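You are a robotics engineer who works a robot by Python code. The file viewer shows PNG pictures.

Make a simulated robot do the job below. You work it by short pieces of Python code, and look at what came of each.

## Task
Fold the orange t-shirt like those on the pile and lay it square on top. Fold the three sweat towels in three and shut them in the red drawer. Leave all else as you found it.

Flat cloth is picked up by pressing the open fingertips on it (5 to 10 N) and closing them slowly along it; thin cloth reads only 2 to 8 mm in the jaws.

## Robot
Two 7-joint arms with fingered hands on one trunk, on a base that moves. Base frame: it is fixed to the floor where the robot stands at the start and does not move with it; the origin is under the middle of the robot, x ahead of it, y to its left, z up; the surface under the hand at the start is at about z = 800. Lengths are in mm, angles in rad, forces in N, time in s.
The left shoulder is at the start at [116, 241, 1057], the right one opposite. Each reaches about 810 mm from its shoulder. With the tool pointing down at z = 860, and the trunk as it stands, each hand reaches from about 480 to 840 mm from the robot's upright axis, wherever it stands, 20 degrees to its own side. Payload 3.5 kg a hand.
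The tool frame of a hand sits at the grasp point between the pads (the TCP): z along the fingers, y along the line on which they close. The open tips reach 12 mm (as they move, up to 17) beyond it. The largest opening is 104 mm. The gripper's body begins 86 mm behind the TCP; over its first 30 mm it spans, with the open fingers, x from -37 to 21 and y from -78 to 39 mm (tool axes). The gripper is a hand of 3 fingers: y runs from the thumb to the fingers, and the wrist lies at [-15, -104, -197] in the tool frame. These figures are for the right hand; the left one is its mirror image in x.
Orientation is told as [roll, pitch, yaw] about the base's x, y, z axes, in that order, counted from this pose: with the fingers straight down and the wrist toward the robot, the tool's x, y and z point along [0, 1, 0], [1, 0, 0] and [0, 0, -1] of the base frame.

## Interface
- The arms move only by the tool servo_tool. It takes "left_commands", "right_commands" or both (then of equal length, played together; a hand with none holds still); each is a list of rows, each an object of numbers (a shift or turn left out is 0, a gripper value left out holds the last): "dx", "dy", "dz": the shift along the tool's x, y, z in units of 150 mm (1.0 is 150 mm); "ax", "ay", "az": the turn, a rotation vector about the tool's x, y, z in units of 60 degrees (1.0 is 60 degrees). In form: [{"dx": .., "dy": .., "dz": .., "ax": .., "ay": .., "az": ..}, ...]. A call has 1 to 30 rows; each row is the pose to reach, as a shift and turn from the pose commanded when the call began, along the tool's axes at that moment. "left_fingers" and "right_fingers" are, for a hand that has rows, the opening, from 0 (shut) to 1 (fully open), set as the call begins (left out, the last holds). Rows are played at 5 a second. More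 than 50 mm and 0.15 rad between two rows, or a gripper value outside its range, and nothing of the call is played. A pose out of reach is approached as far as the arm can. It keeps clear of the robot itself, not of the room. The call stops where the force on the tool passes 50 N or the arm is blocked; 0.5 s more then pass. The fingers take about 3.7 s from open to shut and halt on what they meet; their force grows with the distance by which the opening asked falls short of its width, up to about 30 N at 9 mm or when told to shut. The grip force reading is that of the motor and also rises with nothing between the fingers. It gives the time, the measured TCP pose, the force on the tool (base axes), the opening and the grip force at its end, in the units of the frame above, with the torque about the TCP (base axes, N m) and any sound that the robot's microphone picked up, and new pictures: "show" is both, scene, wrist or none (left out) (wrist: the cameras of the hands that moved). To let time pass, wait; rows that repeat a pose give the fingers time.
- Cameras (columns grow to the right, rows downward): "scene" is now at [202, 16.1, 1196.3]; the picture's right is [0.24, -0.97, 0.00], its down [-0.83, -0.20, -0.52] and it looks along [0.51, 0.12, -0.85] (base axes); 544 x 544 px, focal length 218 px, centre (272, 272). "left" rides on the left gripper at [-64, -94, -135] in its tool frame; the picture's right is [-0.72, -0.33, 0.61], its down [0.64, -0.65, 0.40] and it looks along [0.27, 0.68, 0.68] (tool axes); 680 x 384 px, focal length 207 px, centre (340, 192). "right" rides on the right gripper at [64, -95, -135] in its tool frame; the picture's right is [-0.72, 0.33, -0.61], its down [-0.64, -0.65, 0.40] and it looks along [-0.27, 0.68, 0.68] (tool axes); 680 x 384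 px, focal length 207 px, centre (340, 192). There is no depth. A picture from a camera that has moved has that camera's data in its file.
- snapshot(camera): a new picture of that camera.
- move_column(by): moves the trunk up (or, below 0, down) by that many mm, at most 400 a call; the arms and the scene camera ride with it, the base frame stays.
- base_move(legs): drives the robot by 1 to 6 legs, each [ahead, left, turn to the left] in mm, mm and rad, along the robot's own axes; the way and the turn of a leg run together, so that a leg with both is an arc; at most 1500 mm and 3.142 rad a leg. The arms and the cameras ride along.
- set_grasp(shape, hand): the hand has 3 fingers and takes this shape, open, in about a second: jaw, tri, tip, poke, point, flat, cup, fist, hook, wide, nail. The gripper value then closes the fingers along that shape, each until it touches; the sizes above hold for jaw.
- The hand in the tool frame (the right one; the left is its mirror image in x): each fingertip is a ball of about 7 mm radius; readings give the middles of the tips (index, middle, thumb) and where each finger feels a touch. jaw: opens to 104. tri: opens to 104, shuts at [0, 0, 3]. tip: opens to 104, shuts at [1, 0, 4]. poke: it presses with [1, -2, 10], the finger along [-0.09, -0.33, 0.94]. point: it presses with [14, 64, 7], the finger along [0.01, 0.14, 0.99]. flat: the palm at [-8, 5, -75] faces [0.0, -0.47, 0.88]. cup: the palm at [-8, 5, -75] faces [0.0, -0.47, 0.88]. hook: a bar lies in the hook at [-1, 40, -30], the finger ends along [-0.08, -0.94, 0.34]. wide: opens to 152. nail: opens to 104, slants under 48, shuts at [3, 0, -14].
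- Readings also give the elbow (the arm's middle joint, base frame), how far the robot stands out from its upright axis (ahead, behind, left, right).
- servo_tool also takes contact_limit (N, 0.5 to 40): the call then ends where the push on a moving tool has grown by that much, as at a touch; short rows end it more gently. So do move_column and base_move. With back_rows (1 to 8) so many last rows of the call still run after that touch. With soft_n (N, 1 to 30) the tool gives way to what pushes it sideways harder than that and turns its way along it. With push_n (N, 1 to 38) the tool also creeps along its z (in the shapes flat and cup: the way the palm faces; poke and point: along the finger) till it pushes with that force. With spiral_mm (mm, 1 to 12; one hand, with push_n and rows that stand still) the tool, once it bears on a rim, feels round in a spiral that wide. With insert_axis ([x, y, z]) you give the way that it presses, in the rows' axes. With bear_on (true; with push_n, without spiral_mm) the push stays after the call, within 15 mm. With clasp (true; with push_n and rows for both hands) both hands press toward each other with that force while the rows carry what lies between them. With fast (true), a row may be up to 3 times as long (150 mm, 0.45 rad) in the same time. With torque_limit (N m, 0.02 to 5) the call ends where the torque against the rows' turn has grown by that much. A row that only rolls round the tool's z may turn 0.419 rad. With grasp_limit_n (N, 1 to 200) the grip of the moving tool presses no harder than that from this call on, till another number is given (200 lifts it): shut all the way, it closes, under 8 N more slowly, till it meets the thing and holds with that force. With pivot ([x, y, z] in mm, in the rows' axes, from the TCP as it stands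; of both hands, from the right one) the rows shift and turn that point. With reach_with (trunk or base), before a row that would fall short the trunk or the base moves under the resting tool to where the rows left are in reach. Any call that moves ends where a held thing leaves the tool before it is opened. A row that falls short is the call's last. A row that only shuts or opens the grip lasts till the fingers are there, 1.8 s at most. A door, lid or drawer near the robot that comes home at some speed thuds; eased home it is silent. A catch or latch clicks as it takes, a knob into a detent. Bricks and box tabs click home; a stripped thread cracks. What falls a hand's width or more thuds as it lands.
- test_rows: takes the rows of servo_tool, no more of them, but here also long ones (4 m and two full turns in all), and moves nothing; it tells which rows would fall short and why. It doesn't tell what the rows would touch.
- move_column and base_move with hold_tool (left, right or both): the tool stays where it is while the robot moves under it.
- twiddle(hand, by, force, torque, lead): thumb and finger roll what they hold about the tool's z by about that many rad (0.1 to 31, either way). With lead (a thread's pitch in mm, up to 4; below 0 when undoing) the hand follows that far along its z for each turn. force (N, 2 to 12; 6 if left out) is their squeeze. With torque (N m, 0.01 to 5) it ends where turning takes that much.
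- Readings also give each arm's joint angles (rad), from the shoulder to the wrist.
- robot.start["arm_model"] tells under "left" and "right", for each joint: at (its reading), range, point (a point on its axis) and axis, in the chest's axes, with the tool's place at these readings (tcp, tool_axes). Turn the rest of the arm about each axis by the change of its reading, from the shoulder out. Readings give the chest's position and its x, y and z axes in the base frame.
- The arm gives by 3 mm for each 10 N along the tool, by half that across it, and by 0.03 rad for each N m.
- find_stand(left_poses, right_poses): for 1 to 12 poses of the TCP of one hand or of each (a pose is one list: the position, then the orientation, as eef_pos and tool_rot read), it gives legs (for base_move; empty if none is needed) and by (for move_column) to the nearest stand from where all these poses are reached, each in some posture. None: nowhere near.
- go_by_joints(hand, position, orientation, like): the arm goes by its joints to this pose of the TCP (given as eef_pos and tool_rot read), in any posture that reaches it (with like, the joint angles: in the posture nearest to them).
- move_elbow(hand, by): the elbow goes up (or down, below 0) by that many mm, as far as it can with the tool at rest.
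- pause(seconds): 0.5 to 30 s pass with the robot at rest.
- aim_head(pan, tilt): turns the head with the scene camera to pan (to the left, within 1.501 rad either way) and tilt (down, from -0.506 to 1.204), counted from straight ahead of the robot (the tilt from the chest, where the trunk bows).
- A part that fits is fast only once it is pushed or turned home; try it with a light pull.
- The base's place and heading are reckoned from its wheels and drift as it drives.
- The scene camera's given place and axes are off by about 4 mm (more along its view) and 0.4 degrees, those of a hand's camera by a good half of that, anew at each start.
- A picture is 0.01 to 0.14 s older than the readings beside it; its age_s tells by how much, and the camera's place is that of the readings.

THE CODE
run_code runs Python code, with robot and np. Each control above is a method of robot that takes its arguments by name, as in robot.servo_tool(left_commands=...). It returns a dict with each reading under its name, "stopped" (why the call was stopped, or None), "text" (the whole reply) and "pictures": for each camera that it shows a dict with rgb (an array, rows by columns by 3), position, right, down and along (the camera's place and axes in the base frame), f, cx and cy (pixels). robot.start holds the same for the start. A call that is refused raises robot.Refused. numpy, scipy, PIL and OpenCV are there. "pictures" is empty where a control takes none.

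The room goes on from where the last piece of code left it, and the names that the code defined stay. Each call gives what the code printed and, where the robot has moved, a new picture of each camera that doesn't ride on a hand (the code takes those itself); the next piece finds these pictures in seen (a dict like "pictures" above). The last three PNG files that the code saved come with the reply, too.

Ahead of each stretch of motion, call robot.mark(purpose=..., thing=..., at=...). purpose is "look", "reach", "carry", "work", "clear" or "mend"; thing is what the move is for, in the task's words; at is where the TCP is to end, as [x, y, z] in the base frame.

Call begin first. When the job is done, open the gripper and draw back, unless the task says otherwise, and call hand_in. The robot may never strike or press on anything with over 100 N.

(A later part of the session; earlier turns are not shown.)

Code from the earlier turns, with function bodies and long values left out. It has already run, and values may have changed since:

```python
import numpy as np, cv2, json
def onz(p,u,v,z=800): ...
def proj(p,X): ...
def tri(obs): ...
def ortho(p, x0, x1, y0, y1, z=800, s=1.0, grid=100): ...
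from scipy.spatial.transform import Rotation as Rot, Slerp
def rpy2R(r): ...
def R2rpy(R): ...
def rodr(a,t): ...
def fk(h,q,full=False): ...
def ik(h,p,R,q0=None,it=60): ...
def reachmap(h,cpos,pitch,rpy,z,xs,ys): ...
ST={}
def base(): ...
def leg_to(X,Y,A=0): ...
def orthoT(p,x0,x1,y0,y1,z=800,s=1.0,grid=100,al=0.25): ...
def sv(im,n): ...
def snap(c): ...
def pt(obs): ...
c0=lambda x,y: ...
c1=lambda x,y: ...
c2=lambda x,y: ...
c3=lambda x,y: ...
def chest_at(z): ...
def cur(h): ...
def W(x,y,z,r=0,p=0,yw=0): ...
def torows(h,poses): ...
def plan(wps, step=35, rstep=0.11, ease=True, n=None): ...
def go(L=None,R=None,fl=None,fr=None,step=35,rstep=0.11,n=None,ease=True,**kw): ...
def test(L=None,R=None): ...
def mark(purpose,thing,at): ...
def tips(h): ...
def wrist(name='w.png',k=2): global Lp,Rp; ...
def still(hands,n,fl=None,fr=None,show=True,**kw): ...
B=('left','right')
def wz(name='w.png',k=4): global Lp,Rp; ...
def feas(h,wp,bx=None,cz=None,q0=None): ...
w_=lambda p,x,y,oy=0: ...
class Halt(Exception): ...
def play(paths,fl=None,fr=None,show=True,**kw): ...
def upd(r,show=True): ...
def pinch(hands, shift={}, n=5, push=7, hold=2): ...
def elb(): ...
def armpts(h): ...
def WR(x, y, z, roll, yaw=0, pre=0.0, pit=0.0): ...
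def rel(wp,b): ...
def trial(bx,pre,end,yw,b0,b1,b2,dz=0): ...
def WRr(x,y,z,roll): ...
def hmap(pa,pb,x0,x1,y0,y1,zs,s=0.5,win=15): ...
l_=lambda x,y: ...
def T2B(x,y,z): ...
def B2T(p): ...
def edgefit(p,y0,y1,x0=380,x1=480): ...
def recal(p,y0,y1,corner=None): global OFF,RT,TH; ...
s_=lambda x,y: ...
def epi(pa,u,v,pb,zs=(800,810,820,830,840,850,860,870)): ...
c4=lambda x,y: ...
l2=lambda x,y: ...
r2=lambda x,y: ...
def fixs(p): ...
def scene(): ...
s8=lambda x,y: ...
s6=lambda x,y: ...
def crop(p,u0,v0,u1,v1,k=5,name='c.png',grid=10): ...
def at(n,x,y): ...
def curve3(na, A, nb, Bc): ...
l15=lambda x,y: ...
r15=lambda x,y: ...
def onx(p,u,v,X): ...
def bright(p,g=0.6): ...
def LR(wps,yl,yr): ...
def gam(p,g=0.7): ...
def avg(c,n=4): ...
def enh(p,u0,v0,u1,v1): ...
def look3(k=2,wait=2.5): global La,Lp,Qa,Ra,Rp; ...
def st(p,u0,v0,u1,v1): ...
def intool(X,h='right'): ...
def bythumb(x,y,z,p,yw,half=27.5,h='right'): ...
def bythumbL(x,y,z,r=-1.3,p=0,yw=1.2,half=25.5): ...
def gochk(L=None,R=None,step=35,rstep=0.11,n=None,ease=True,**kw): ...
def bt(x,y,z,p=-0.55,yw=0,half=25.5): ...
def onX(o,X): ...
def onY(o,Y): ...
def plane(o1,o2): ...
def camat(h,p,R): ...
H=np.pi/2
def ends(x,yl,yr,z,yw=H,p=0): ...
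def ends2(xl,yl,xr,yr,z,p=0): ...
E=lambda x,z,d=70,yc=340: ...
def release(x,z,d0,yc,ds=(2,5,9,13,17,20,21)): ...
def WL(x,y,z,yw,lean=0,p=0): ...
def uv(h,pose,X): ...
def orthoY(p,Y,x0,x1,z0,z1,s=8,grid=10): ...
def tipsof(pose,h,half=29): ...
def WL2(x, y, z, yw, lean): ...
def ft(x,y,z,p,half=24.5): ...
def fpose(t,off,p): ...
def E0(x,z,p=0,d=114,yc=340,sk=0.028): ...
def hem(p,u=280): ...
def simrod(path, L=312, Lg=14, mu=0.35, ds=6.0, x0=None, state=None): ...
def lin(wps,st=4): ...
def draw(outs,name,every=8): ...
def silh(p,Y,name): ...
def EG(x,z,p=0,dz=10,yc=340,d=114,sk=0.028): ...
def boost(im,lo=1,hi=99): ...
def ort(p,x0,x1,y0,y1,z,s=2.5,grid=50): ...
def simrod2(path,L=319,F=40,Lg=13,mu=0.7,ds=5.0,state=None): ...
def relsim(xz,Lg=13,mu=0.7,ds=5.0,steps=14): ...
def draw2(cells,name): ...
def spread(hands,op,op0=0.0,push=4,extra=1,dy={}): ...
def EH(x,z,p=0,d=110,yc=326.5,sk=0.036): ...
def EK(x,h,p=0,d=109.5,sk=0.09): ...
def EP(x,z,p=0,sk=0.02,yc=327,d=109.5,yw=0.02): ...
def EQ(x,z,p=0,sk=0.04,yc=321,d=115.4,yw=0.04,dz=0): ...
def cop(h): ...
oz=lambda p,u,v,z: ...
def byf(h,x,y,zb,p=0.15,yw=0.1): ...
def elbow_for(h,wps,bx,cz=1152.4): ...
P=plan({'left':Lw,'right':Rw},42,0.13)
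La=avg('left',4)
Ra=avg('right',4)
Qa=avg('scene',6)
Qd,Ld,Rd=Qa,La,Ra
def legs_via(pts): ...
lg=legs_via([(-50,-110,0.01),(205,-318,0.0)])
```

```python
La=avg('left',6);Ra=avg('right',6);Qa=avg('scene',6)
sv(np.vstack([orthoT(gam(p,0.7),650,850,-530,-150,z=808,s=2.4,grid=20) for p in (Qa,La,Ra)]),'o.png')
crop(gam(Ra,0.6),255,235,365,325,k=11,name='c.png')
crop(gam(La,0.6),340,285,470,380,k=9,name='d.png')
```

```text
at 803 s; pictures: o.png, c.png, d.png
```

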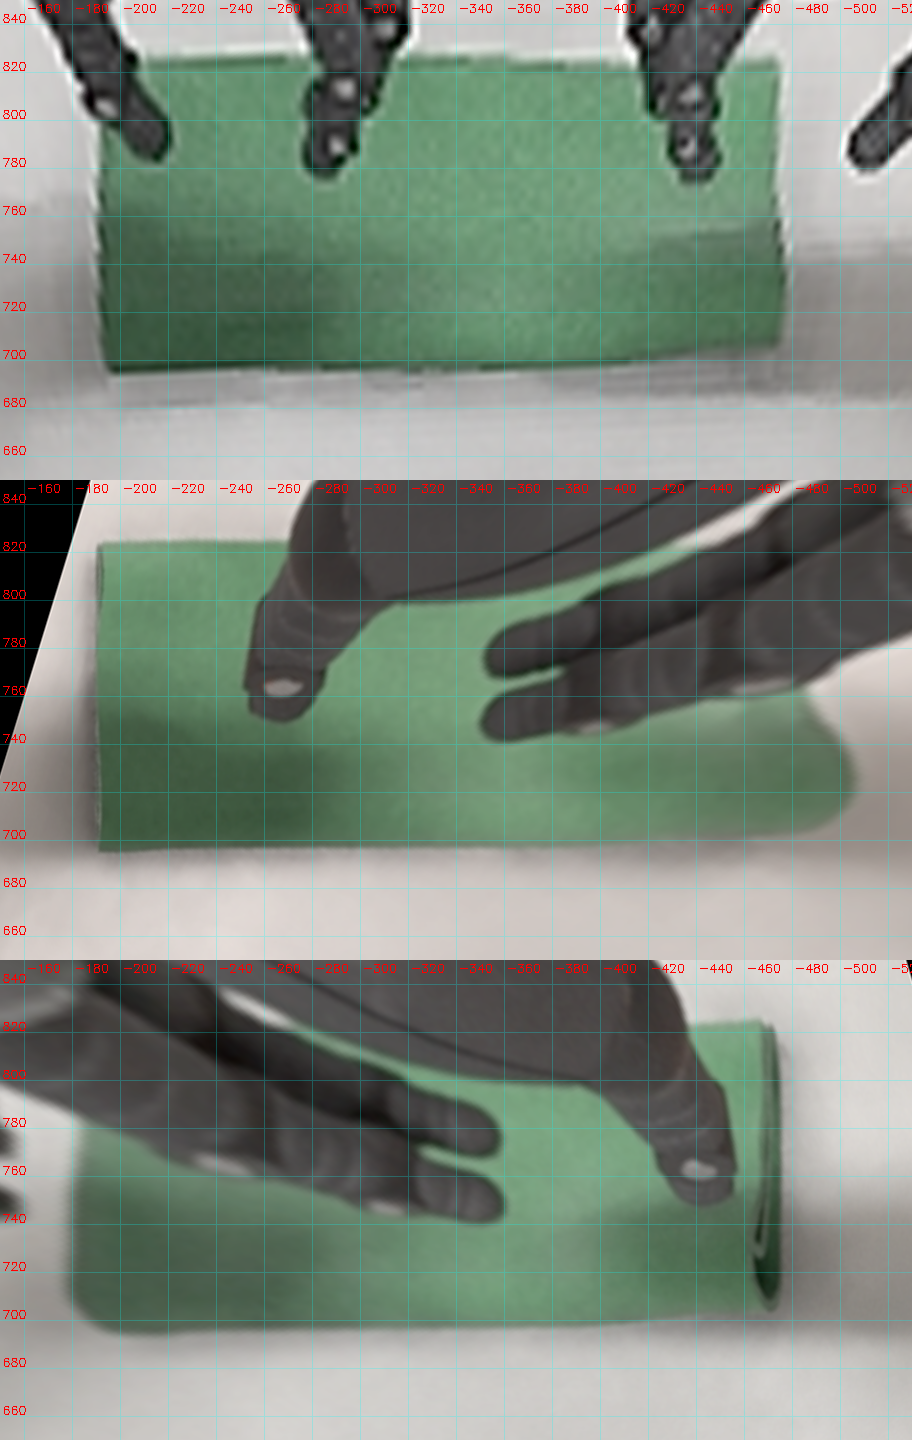

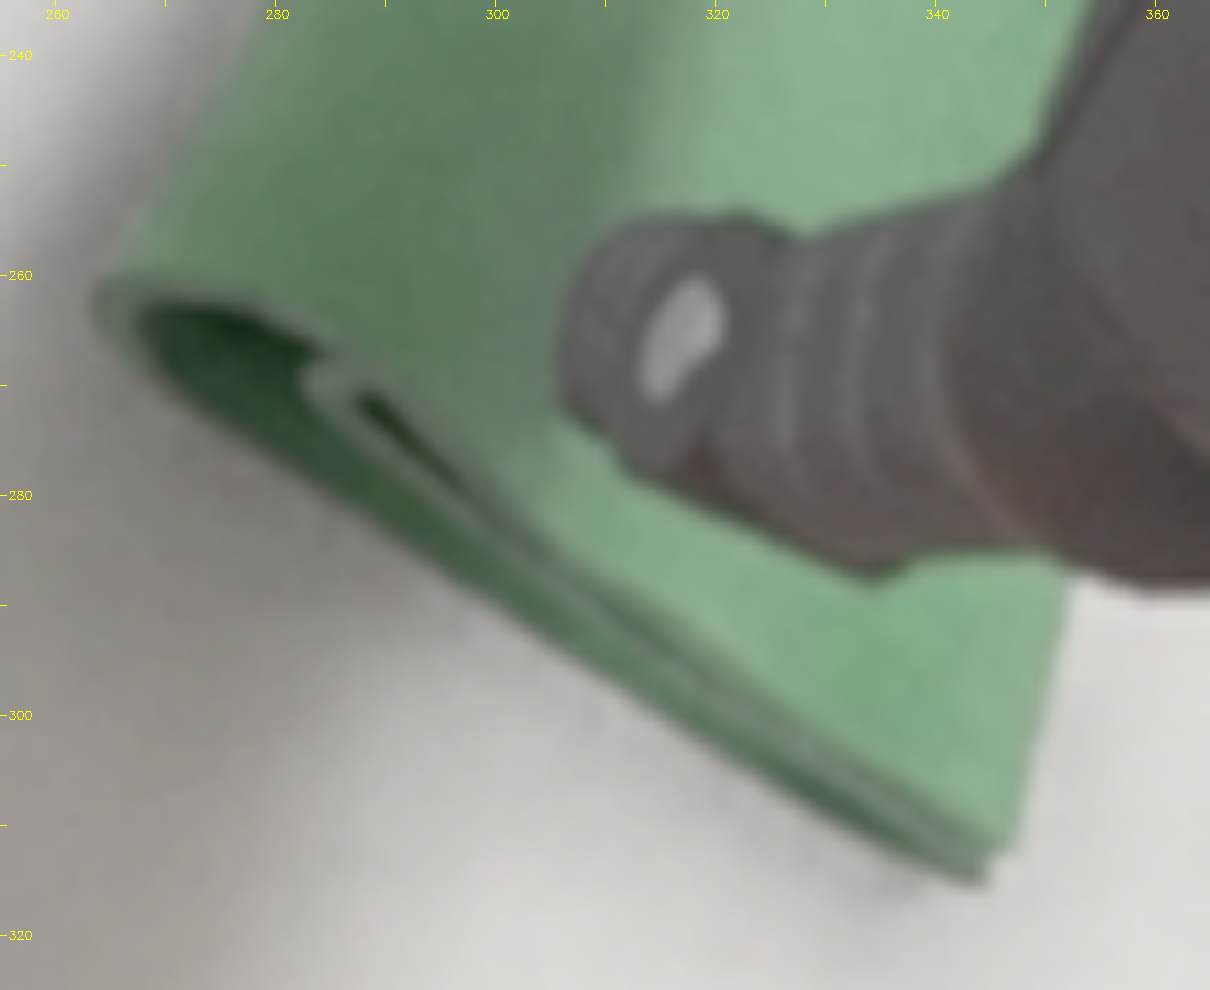

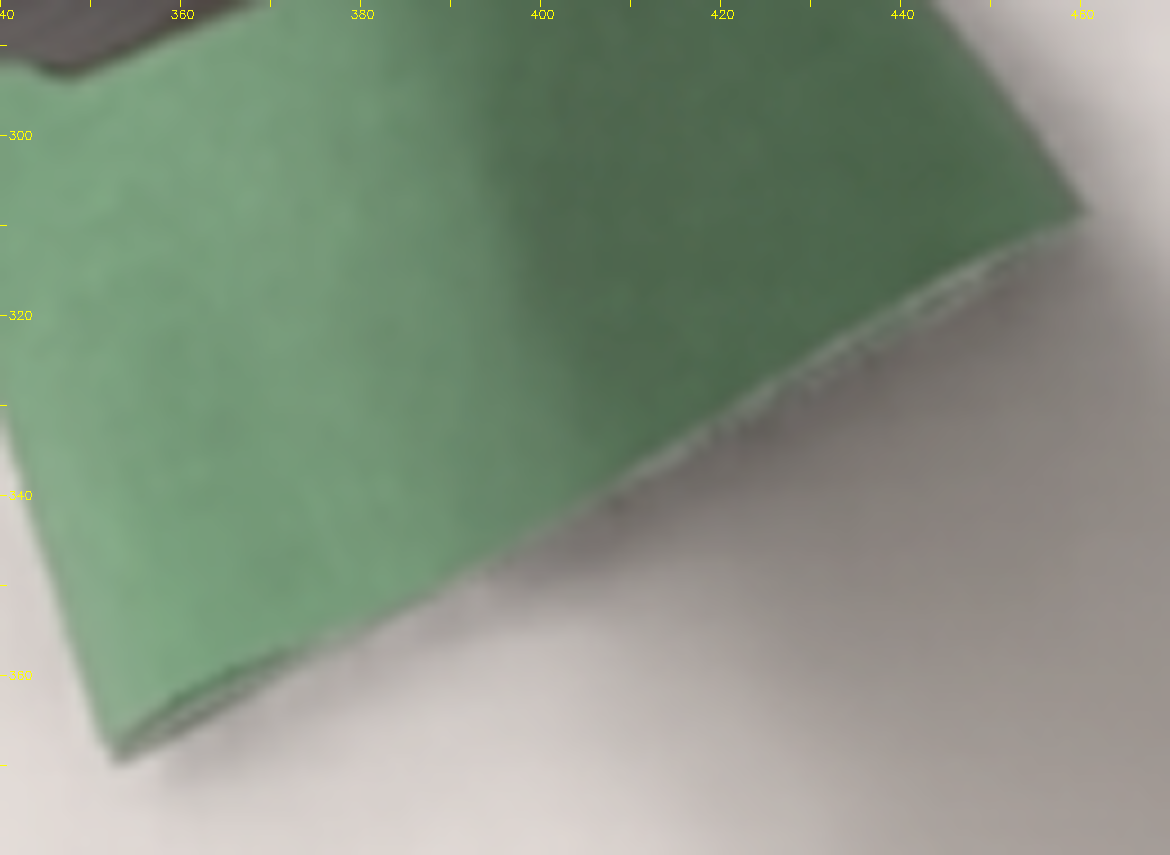

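```python
l,r_=ends2(760,-235,763,-428,825)
l0,r0=ends2(752,-240,754,-432,858)
mark('reach','green sweat towel',(760,-235,819))
gochk([l0,l],[r0,r_],step=25)
still(B,4,push_n=7)
print(tips('left').round(1));print(tips('right').round(1))
look3(wait=0.1)
```

```text
t 804.6 | l [ 760.  -235.   825.5] [ 0.01 -0.   -1.56] F[-0.3, -0.3, 1.2] gap 43.7 gf 0 | r [ 762.7 -428.2  825. ] [0.   0.   1.59] F[0.0, 0.3, 1.2] gap 43.9 gf 0 {'stops so far': 1}
t 806.0 | l [ 760.2 -235.4  820.9] [ 0.01 -0.   -1.56] F[-0.6, 0.1, 4.4] gap 44.4 gf 0 | r [ 762.6 -428.   821.3] [0.   0.   1.58] F[0.2, 0.0, 5.1] gap 42.6 gf 0 {'stops so far': 1}
[[ 754.4 -263.2  816.9]
 [ 771.5 -263.9  816.9]
 [ 759.8 -205.2  818. ]]
[[ 756.3 -399.2  817.8]
 [ 773.2 -398.9  817.5]
 [ 762.8 -458.2  818.1]]
at 806 s; pictures: scene, w.png
```

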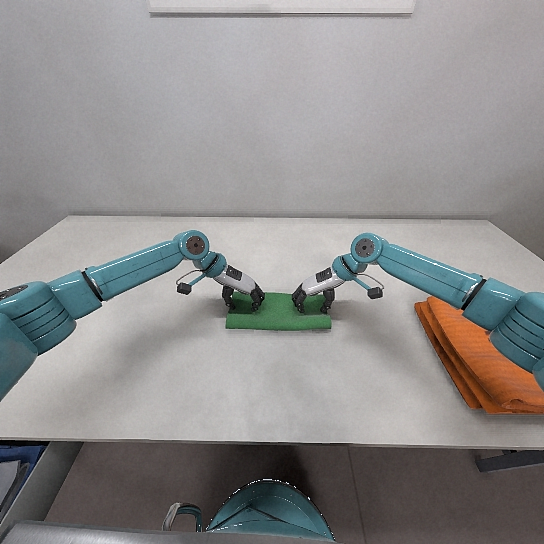

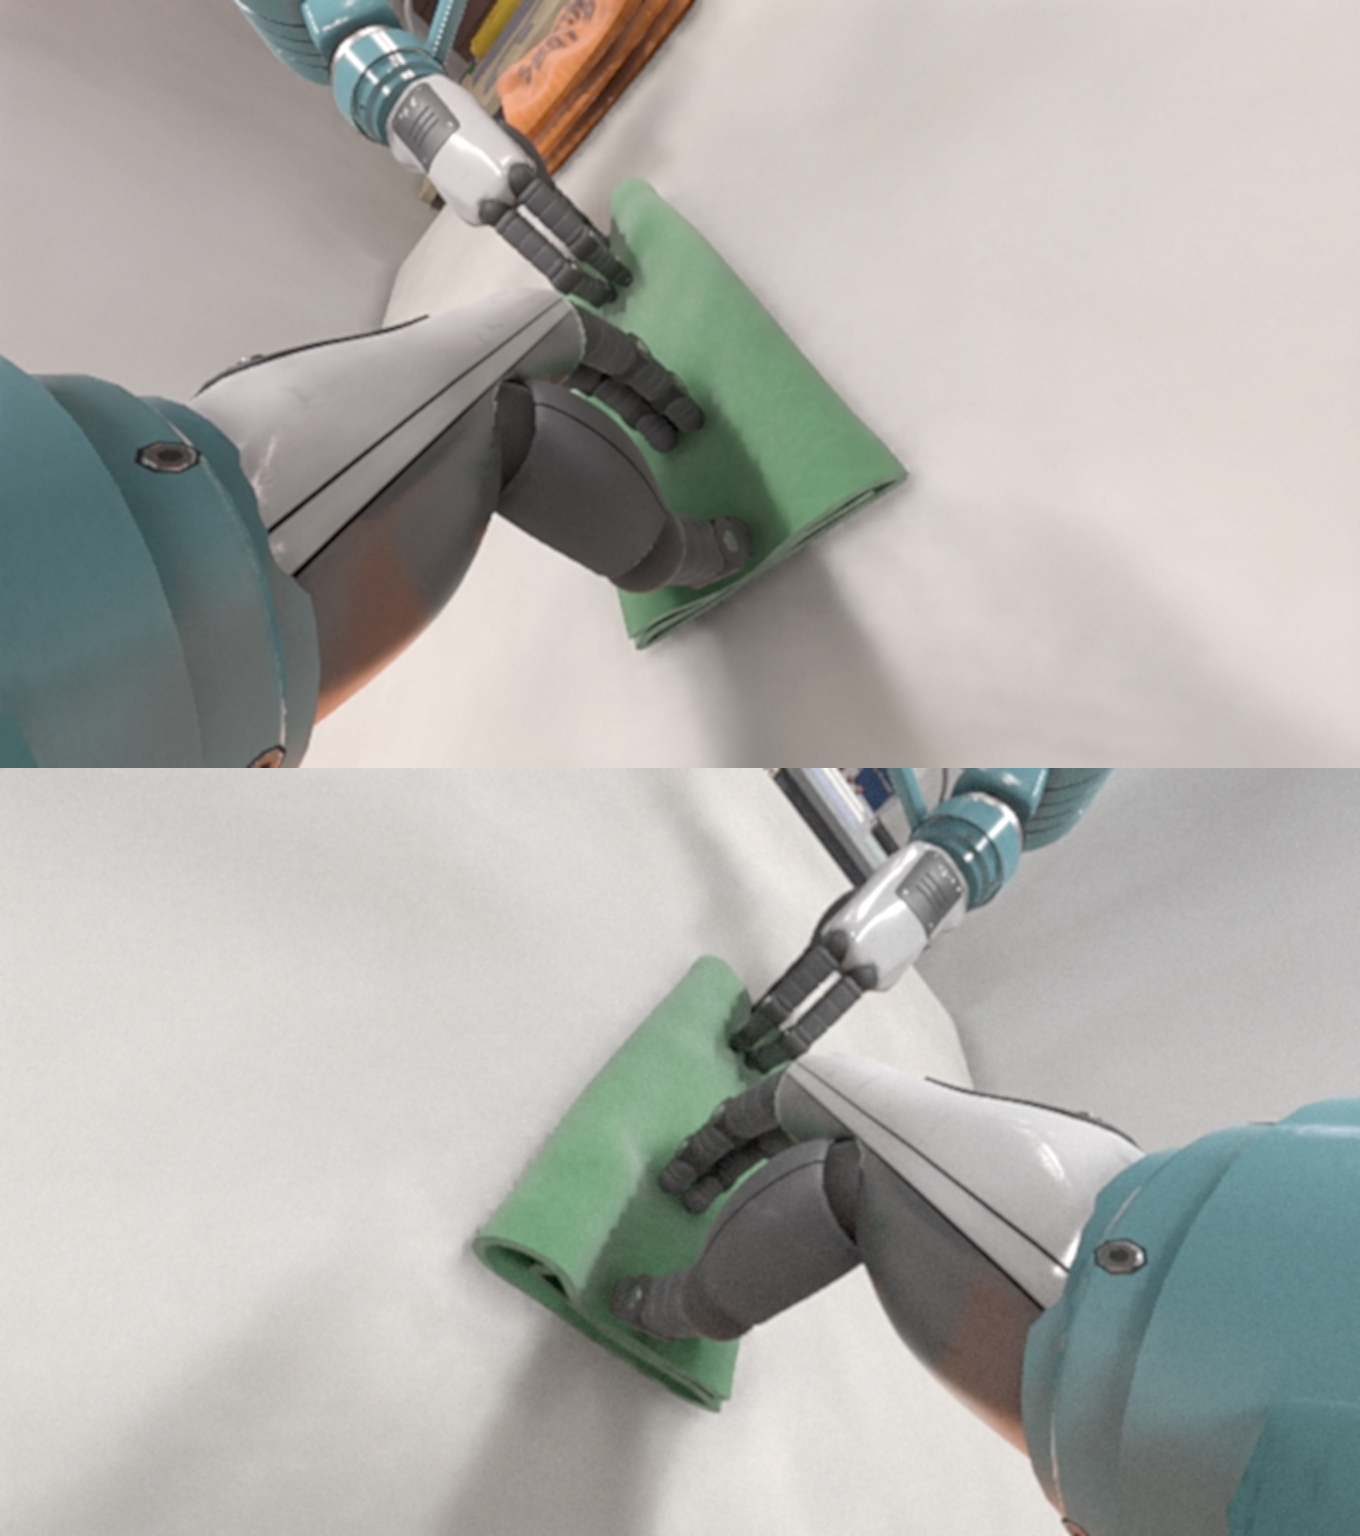

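```python
Ra=avg('right',8);La=avg('left',8)
def stg(p,u0,v0,u1,v1,g=0.75):
    q=dict(p);im=p['rgb'].astype(float)[...,1];c=im[v0:v1,u0:u1];lo,hi=np.percentile(c,0.3),np.percentile(c,70)
    o=np.clip((im-lo)/(hi-lo),0,1)**g*255;q['rgb']=np.repeat(o[...,None],3,2).astype(np.uint8);return q
crop(stg(Ra,230,205,330,295),230,205,330,295,k=12,name='c.png')
crop(stg(La,370,215,460,295),370,215,460,295,k=12,name='d.png')
print(ST['left_ft_force'],ST['right_ft_force'],{k:v for k,v in ST.items() if 'touch' in k or 'feel' in k})
```

```text
[-0.6, 0.1, 4.4] [0.2, 0.0, 5.1] {'right_touch': [None, None, [2.5, -26.9, 12.5]], 'left_touch': [[-7.5, 5.9, -6.5], [7.1, 2.6, -3.6], [-1.7, -4.1, -6.9]]}
at 806 s; pictures: c.png, d.png
```

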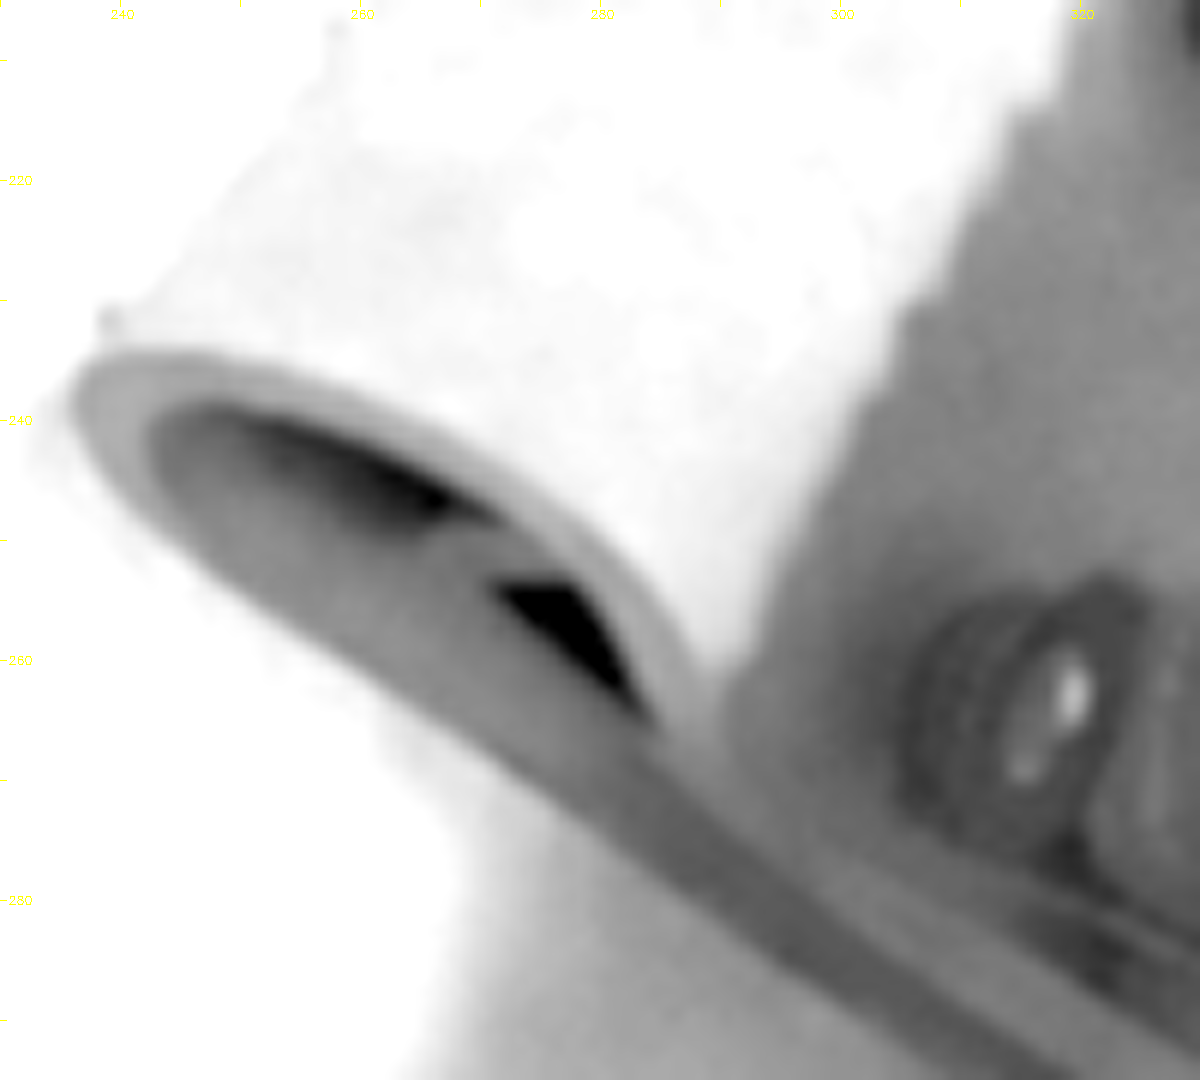

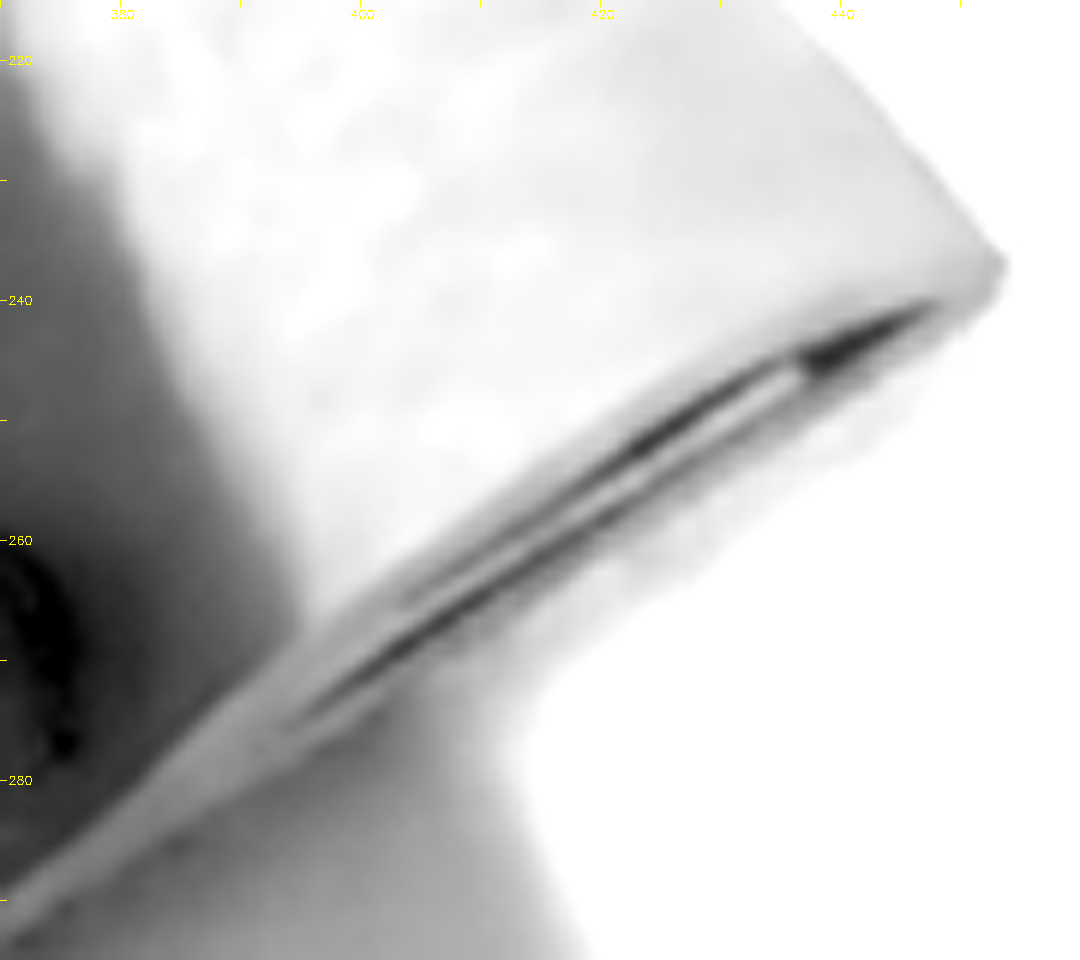

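```python
mark('work','pinch up the green sweat towel',(760,-255,820))
pr,Rr=cur('right');pl,Rl=cur('left')
Rr2=Rr@Rot.from_rotvec([0.015,0,0]).as_matrix()
print('finger dz',((Rr2-Rr)@np.array([0,29,3.5]))[2])
if ((Rr2-Rr)@np.array([0,29,3.5]))[2]>0: Rr2=Rr@Rot.from_rotvec([-0.015,0,0]).as_matrix()
play({'left':[(pl,Rl)]*2,'right':[(pr,Rr2)]*2},push_n=7)
print(tips('left').round(1));print(tips('right').round(1),ST['right_touch'],ST['left_touch'])
pinch(B,{'left':(0.3,-20),'right':(-0.3,20)})
print(tips('left').round(1));print(tips('right').round(1))
look3(wait=0.1)
```

```text
finger dz -0.43447668584295535
t 806.9 | l [ 760.2 -235.3  820.5] [ 0.01 -0.   -1.56] F[0.3, -0.2, 6.1] gap 42.6 gf 0 | r [ 762.5 -427.8  820.8] [-0.    0.01  1.58] F[-0.3, 0.1, 5.6] gap 43.7 gf 0 {'stops so far': 1}
[[ 755.  -264.5  817. ]
 [ 771.5 -263.8  816.6]
 [ 759.4 -206.5  817.2]]
[[ 756.3 -399.1  817. ]
 [ 773.  -398.7  817.4]
 [ 762.7 -458.   817.8]] [None, None, [2.5, -26.9, 12.5]] [[-7.5, 5.9, -6.5], [7.1, 2.6, -3.6], [-1.7, -4.1, -6.9]]
t 808.9 | l [ 760.9 -256.8  821. ] [ 0.01 -0.   -1.56] F[-0.2, -2.9, 7.1] gap 5.3 gf 10 | r [ 762.8 -406.3  820.8] [-0.    0.01  1.59] F[0.8, 2.2, 7.9] gap 8.7 gf 15 {'stops so far': 1}
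[[ 753.9 -262.   816.2]
 [ 772.4 -264.5  816.3]
 [ 760.  -233.3  817.3]]
[[ 756.7 -400.   815.9]
 [ 773.7 -397.9  815.7]
 [ 763.9 -430.8  818.2]]
at 809 s; pictures: scene, w.png
```

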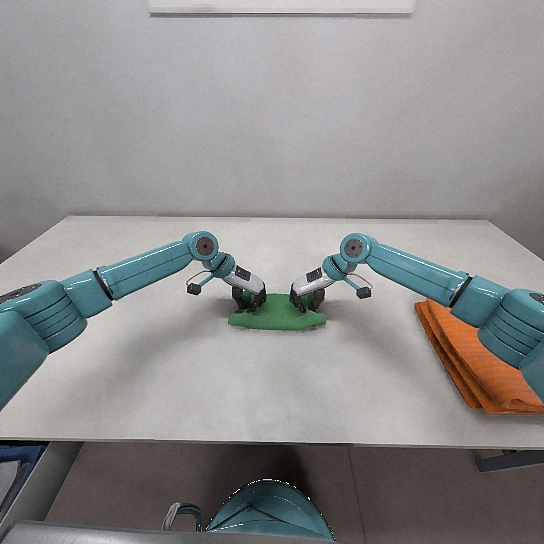

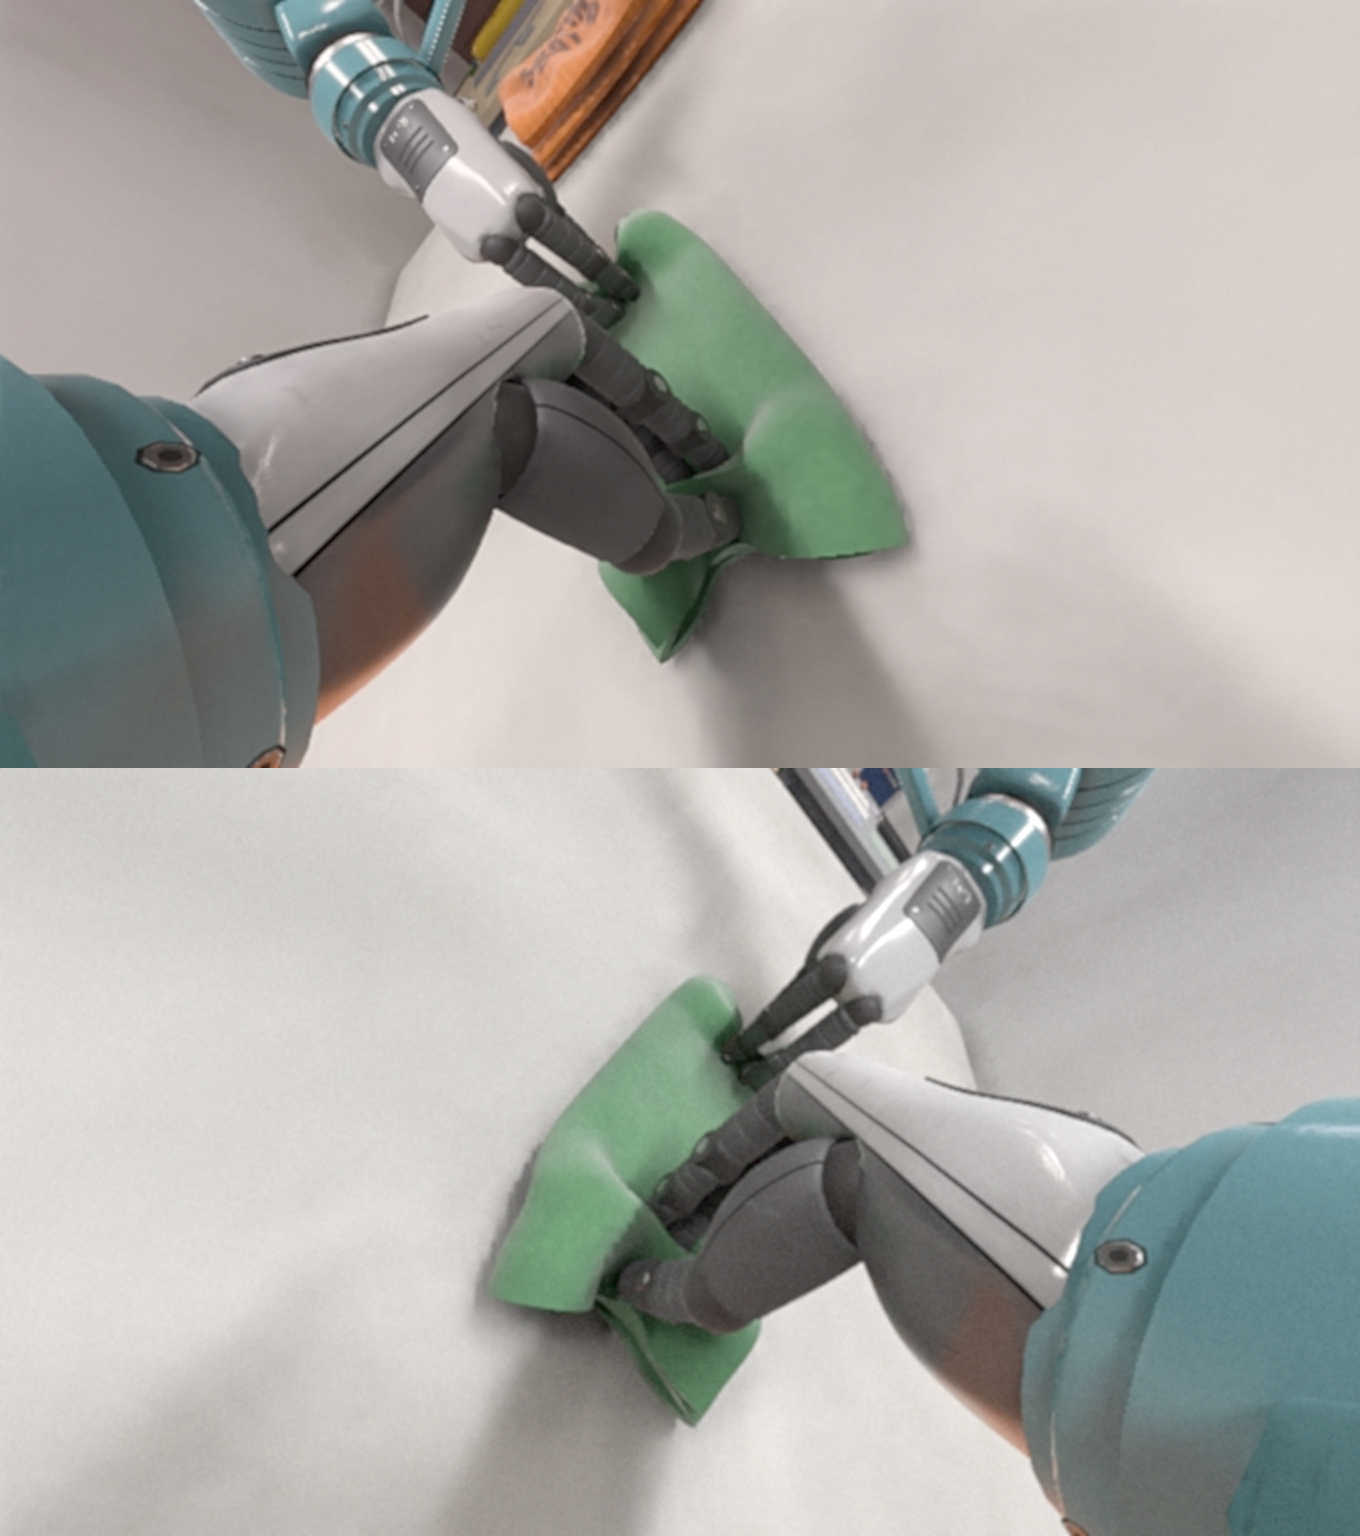

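```python
mark('carry','green sweat towel',(745,-258,881))
pl,Rl=cur('left');pr,Rr=cur('right')
still(B,1,fl=0,fr=0,push_n=5)
go([(pl+[0,-1,8],Rl),(pl+[-3,-2,30],Rl),(pl+[-15,-2,60],Rl)],[(pr+[0,1,8],Rr),(pr+[-3,2,30],Rr),(pr+[-15,2,60],Rr)],step=14)
print(tips('left').round(1));print(tips('right').round(1))
look3(wait=0.5)
```

```text
t 810.2 | l [ 760.1 -257.5  821.1] [ 0.   -0.   -1.56] F[-1.3, -4.0, 6.4] gap 0.0 gf 30 | r [ 763.  -405.8  821.9] [-0.01  0.01  1.59] F[2.6, 3.8, 6.8] gap 0.0 gf 30 {'stops so far': 1}
t 812.1 | l [ 746.4 -257.   877.3] [ 0.   -0.   -1.55] F[-0.4, -2.8, -0.3] gap 0.0 gf 30 | r [ 747.6 -405.5  876.4] [-0.    0.02  1.59] F[1.4, 2.5, -0.6] gap 0.0 gf 30 {'stops so far': 1}
[[ 741.4 -259.3  873.5]
 [ 757.8 -260.1  871.7]
 [ 746.4 -238.5  873.2]]
[[ 740.9 -403.8  872.7]
 [ 760.  -401.4  870.3]
 [ 747.  -424.5  873.5]]
at 812 s; pictures: scene, w.png
```

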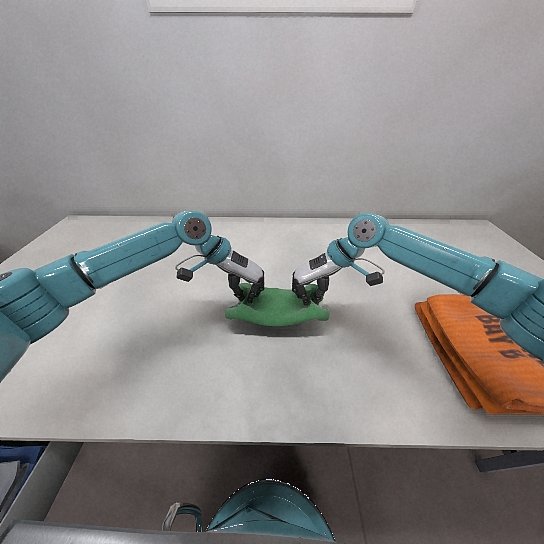

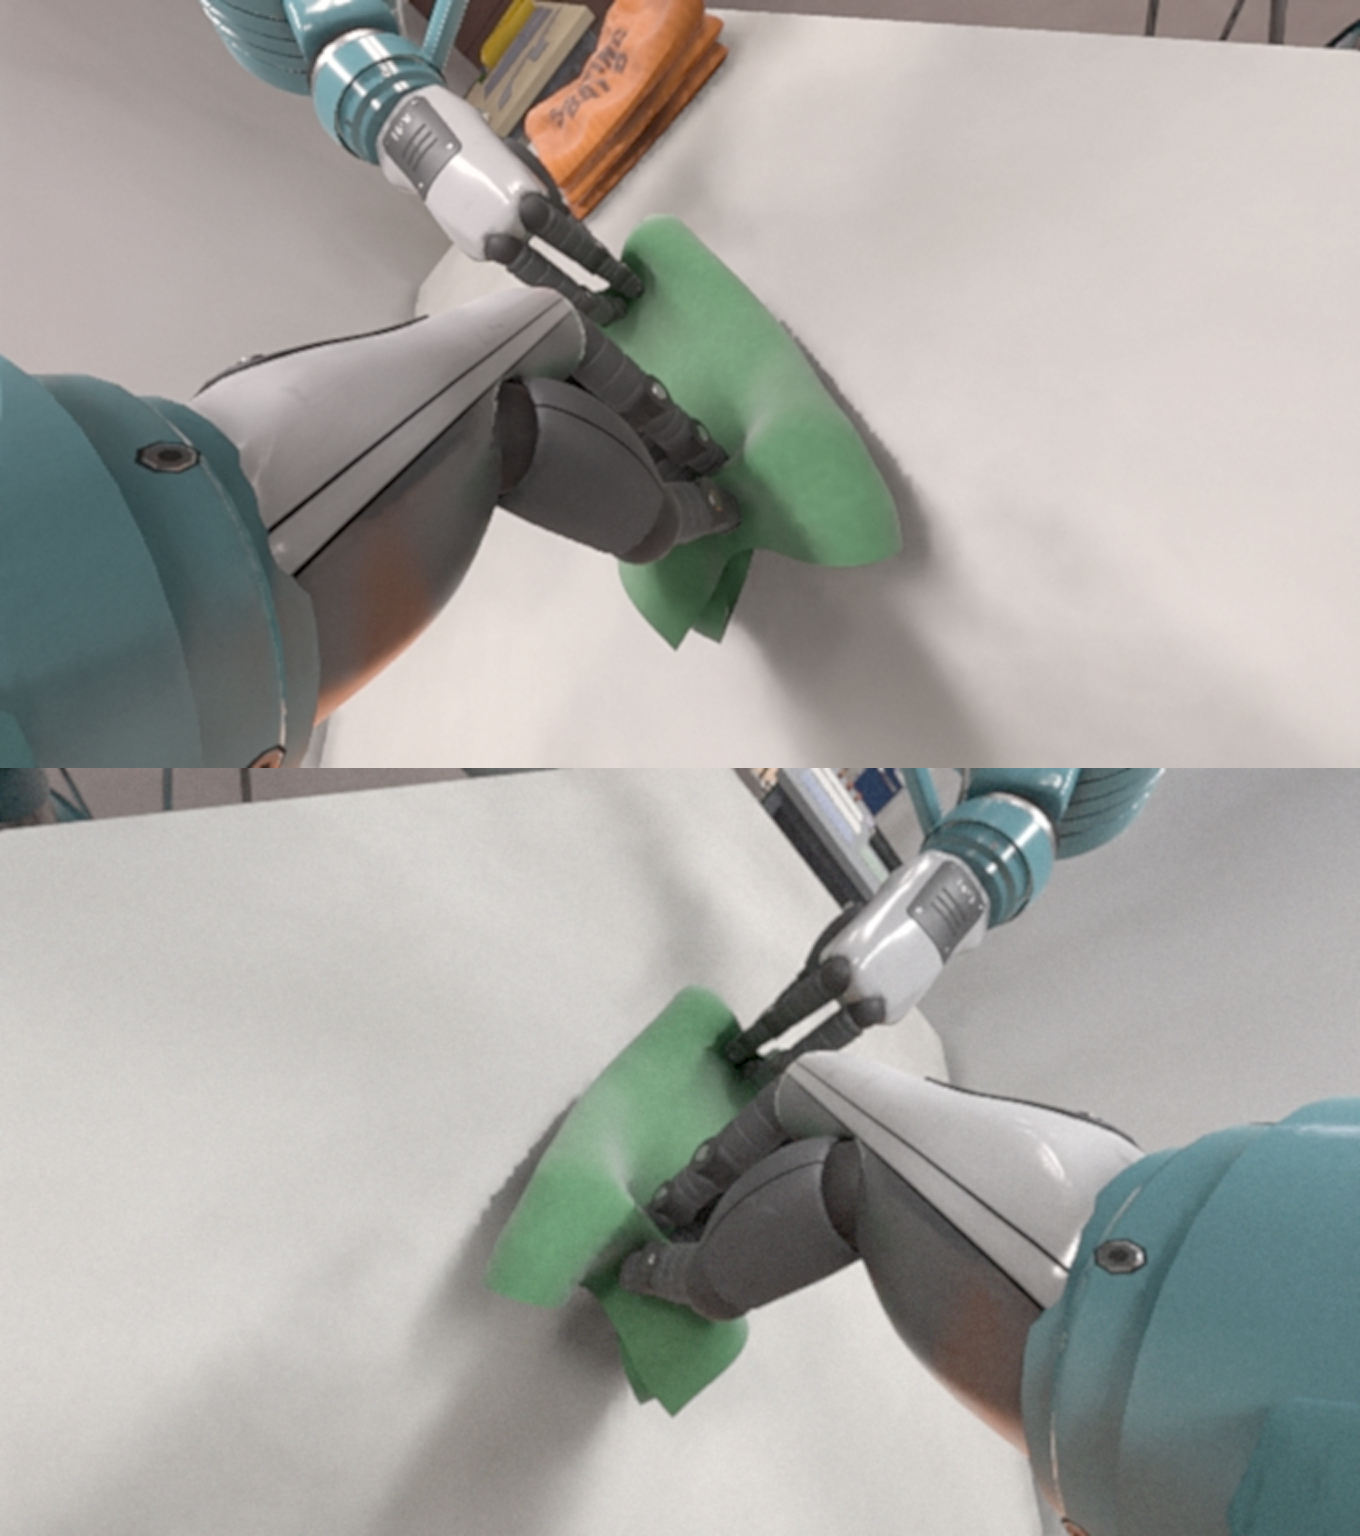

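```python
La=avg('left',6);Ra=avg('right',6);Qa=avg('scene',6)
crop(gam(Qa,0.7),215,265,345,350,k=9,name='c.png')
crop(stg(La,295,200,470,335),295,200,470,335,k=7,name='d.png')
crop(stg(Ra,230,190,390,335),230,190,390,335,k=7,name='e.png')
```

```text
at 812 s; pictures: c.png, d.png, e.png
```

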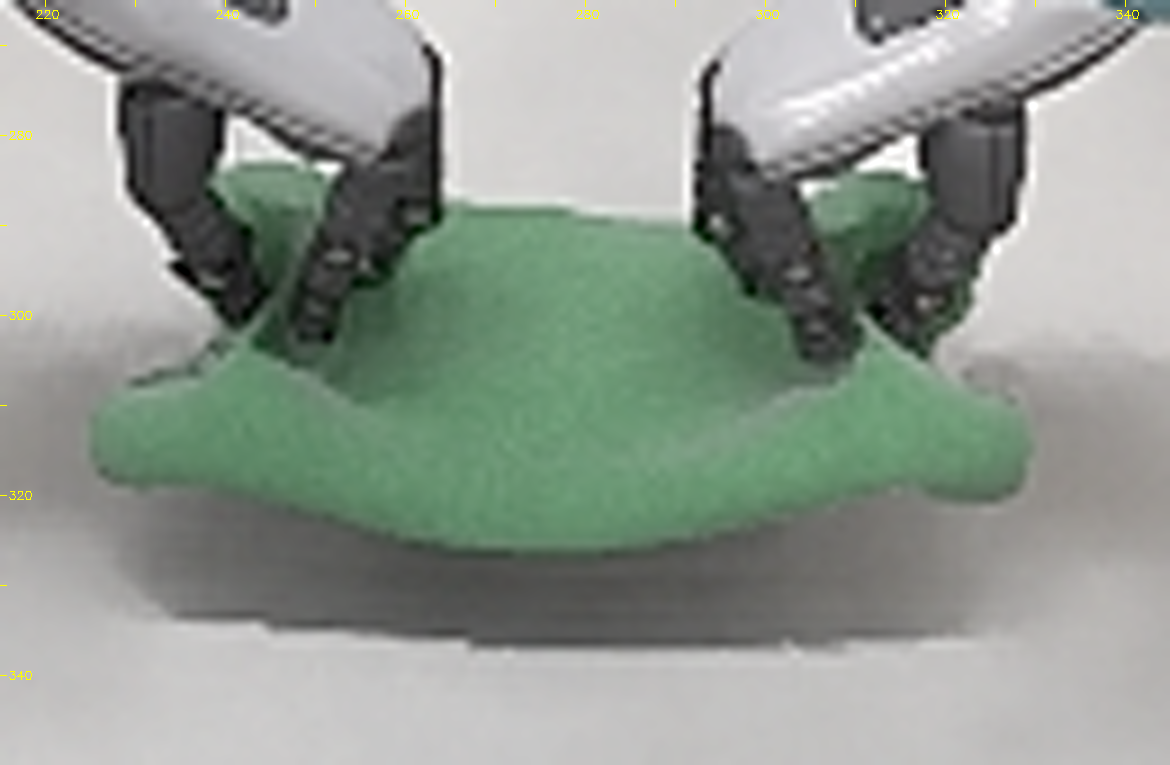

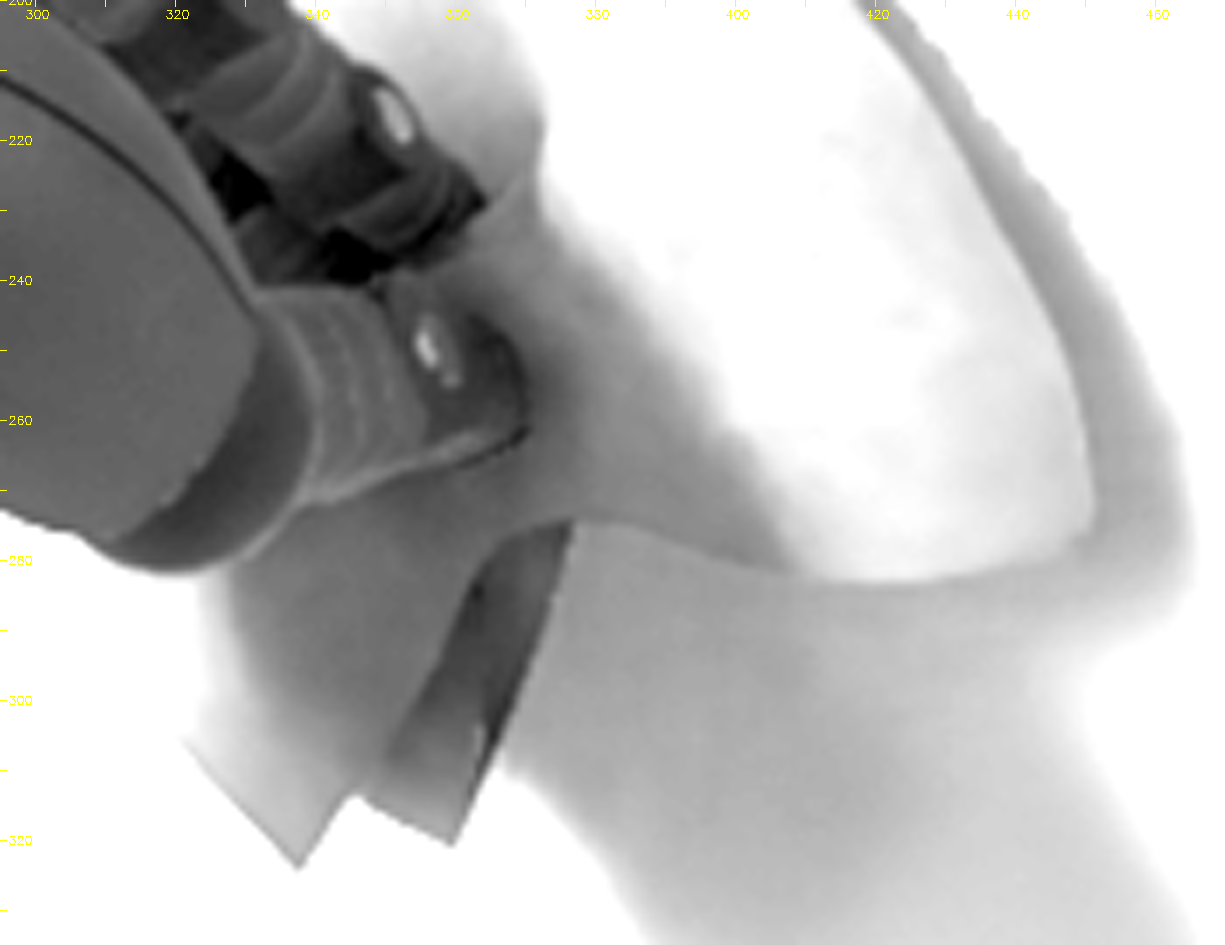

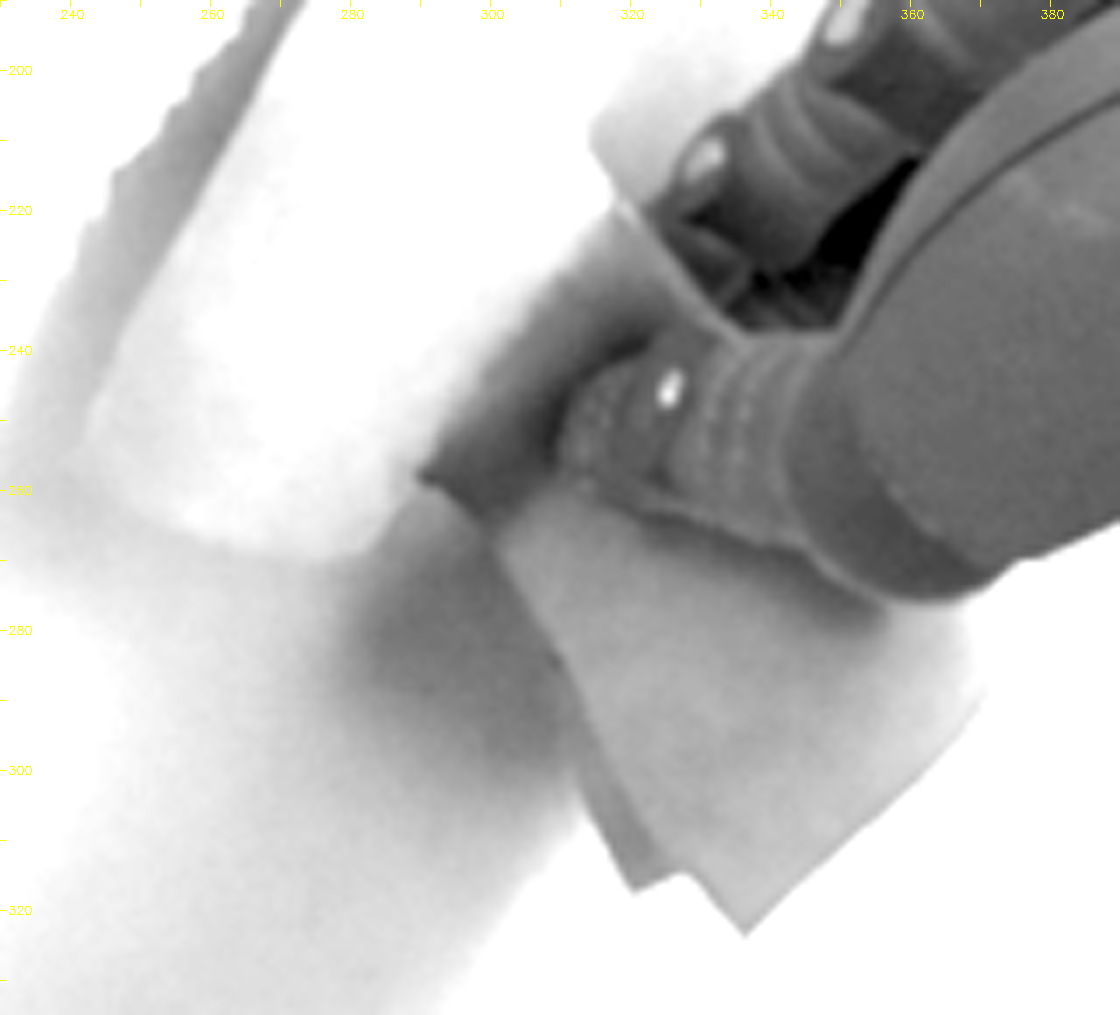

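```python
mark('carry','green sweat towel',(209,364,885))
bx,by,ba=base()
l,r_=ends2(bx+472,by+72.5,bx+473.3,by-72.5,885)
print(feas('left',[W(205,364,678,0,0,-H+0.05)],bx=(-258,291,0.02)),feas('right',[W(212,218,678,0,0,H+0.05)],bx=(-258,291,0.02)))
elbow_for('left',[W(205,364,678,0,0,-H+0.05)],(-258,291,0.02));elbow_for('right',[W(212,218,678,0,0,H+0.05)],(-258,291,0.02))
gochk([l],[r_],step=30)
lg=legs_via([(-50,-115,0.01),(-255,280,0.03)]);print(lg)
upd(robot.base_move(legs=lg))
print(base());elb()
look3(wait=0.3)
```

```text
ok(1.38) ok(1.35)
left err 0 elbow [ 32. 658. 971.] wrist [215. 469. 875.] [ 1.05  0.5  -1.4   1.38  1.5  -0.8  -0.9 ]
right err 0 elbow [ 51. -71. 982.] wrist [232. 114. 875.] [ 1.1   0.53 -1.46  1.35  1.64 -0.81 -1.05]
t 814.0 | l [ 686.  -257.9  885.1] [ 0.01  0.   -1.56] F[-0.1, -1.6, -0.3] gap 0.0 gf 30 | r [ 687.8 -404.   885.4] [ 0.   -0.    1.58] F[1.2, 1.4, -0.1] gap 0.0 gf 30 {'stops so far': 1}
[[-263.8916138132798, 216.4005093954733, 0.01624735821499012], [-197.062812386566, 399.0273797285083, 0.019999999999999997]]
t 818.7 | l [202.7 376.6 884.8] [ 0.01  0.   -1.52] F[0.1, -1.4, 0.2] gap 0.0 gf 30 | r [211.2 230.8 885.1] [ 0.   -0.    1.63] F[0.5, 1.9, -0.3] gap 0.0 gf 30 {'stops so far': 1}
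[-271.38258108  284.4597949     0.03775264]
left elbow [  38.  701. 1065.] [1.379, 0.672, -1.299, 1.765, 1.634, -1.103, -0.586]
right elbow [  79. -106. 1079.] [1.452, 0.653, -1.389, 1.724, 1.71, -1.063, -0.635]
at 819 s; pictures: scene, w.png
```

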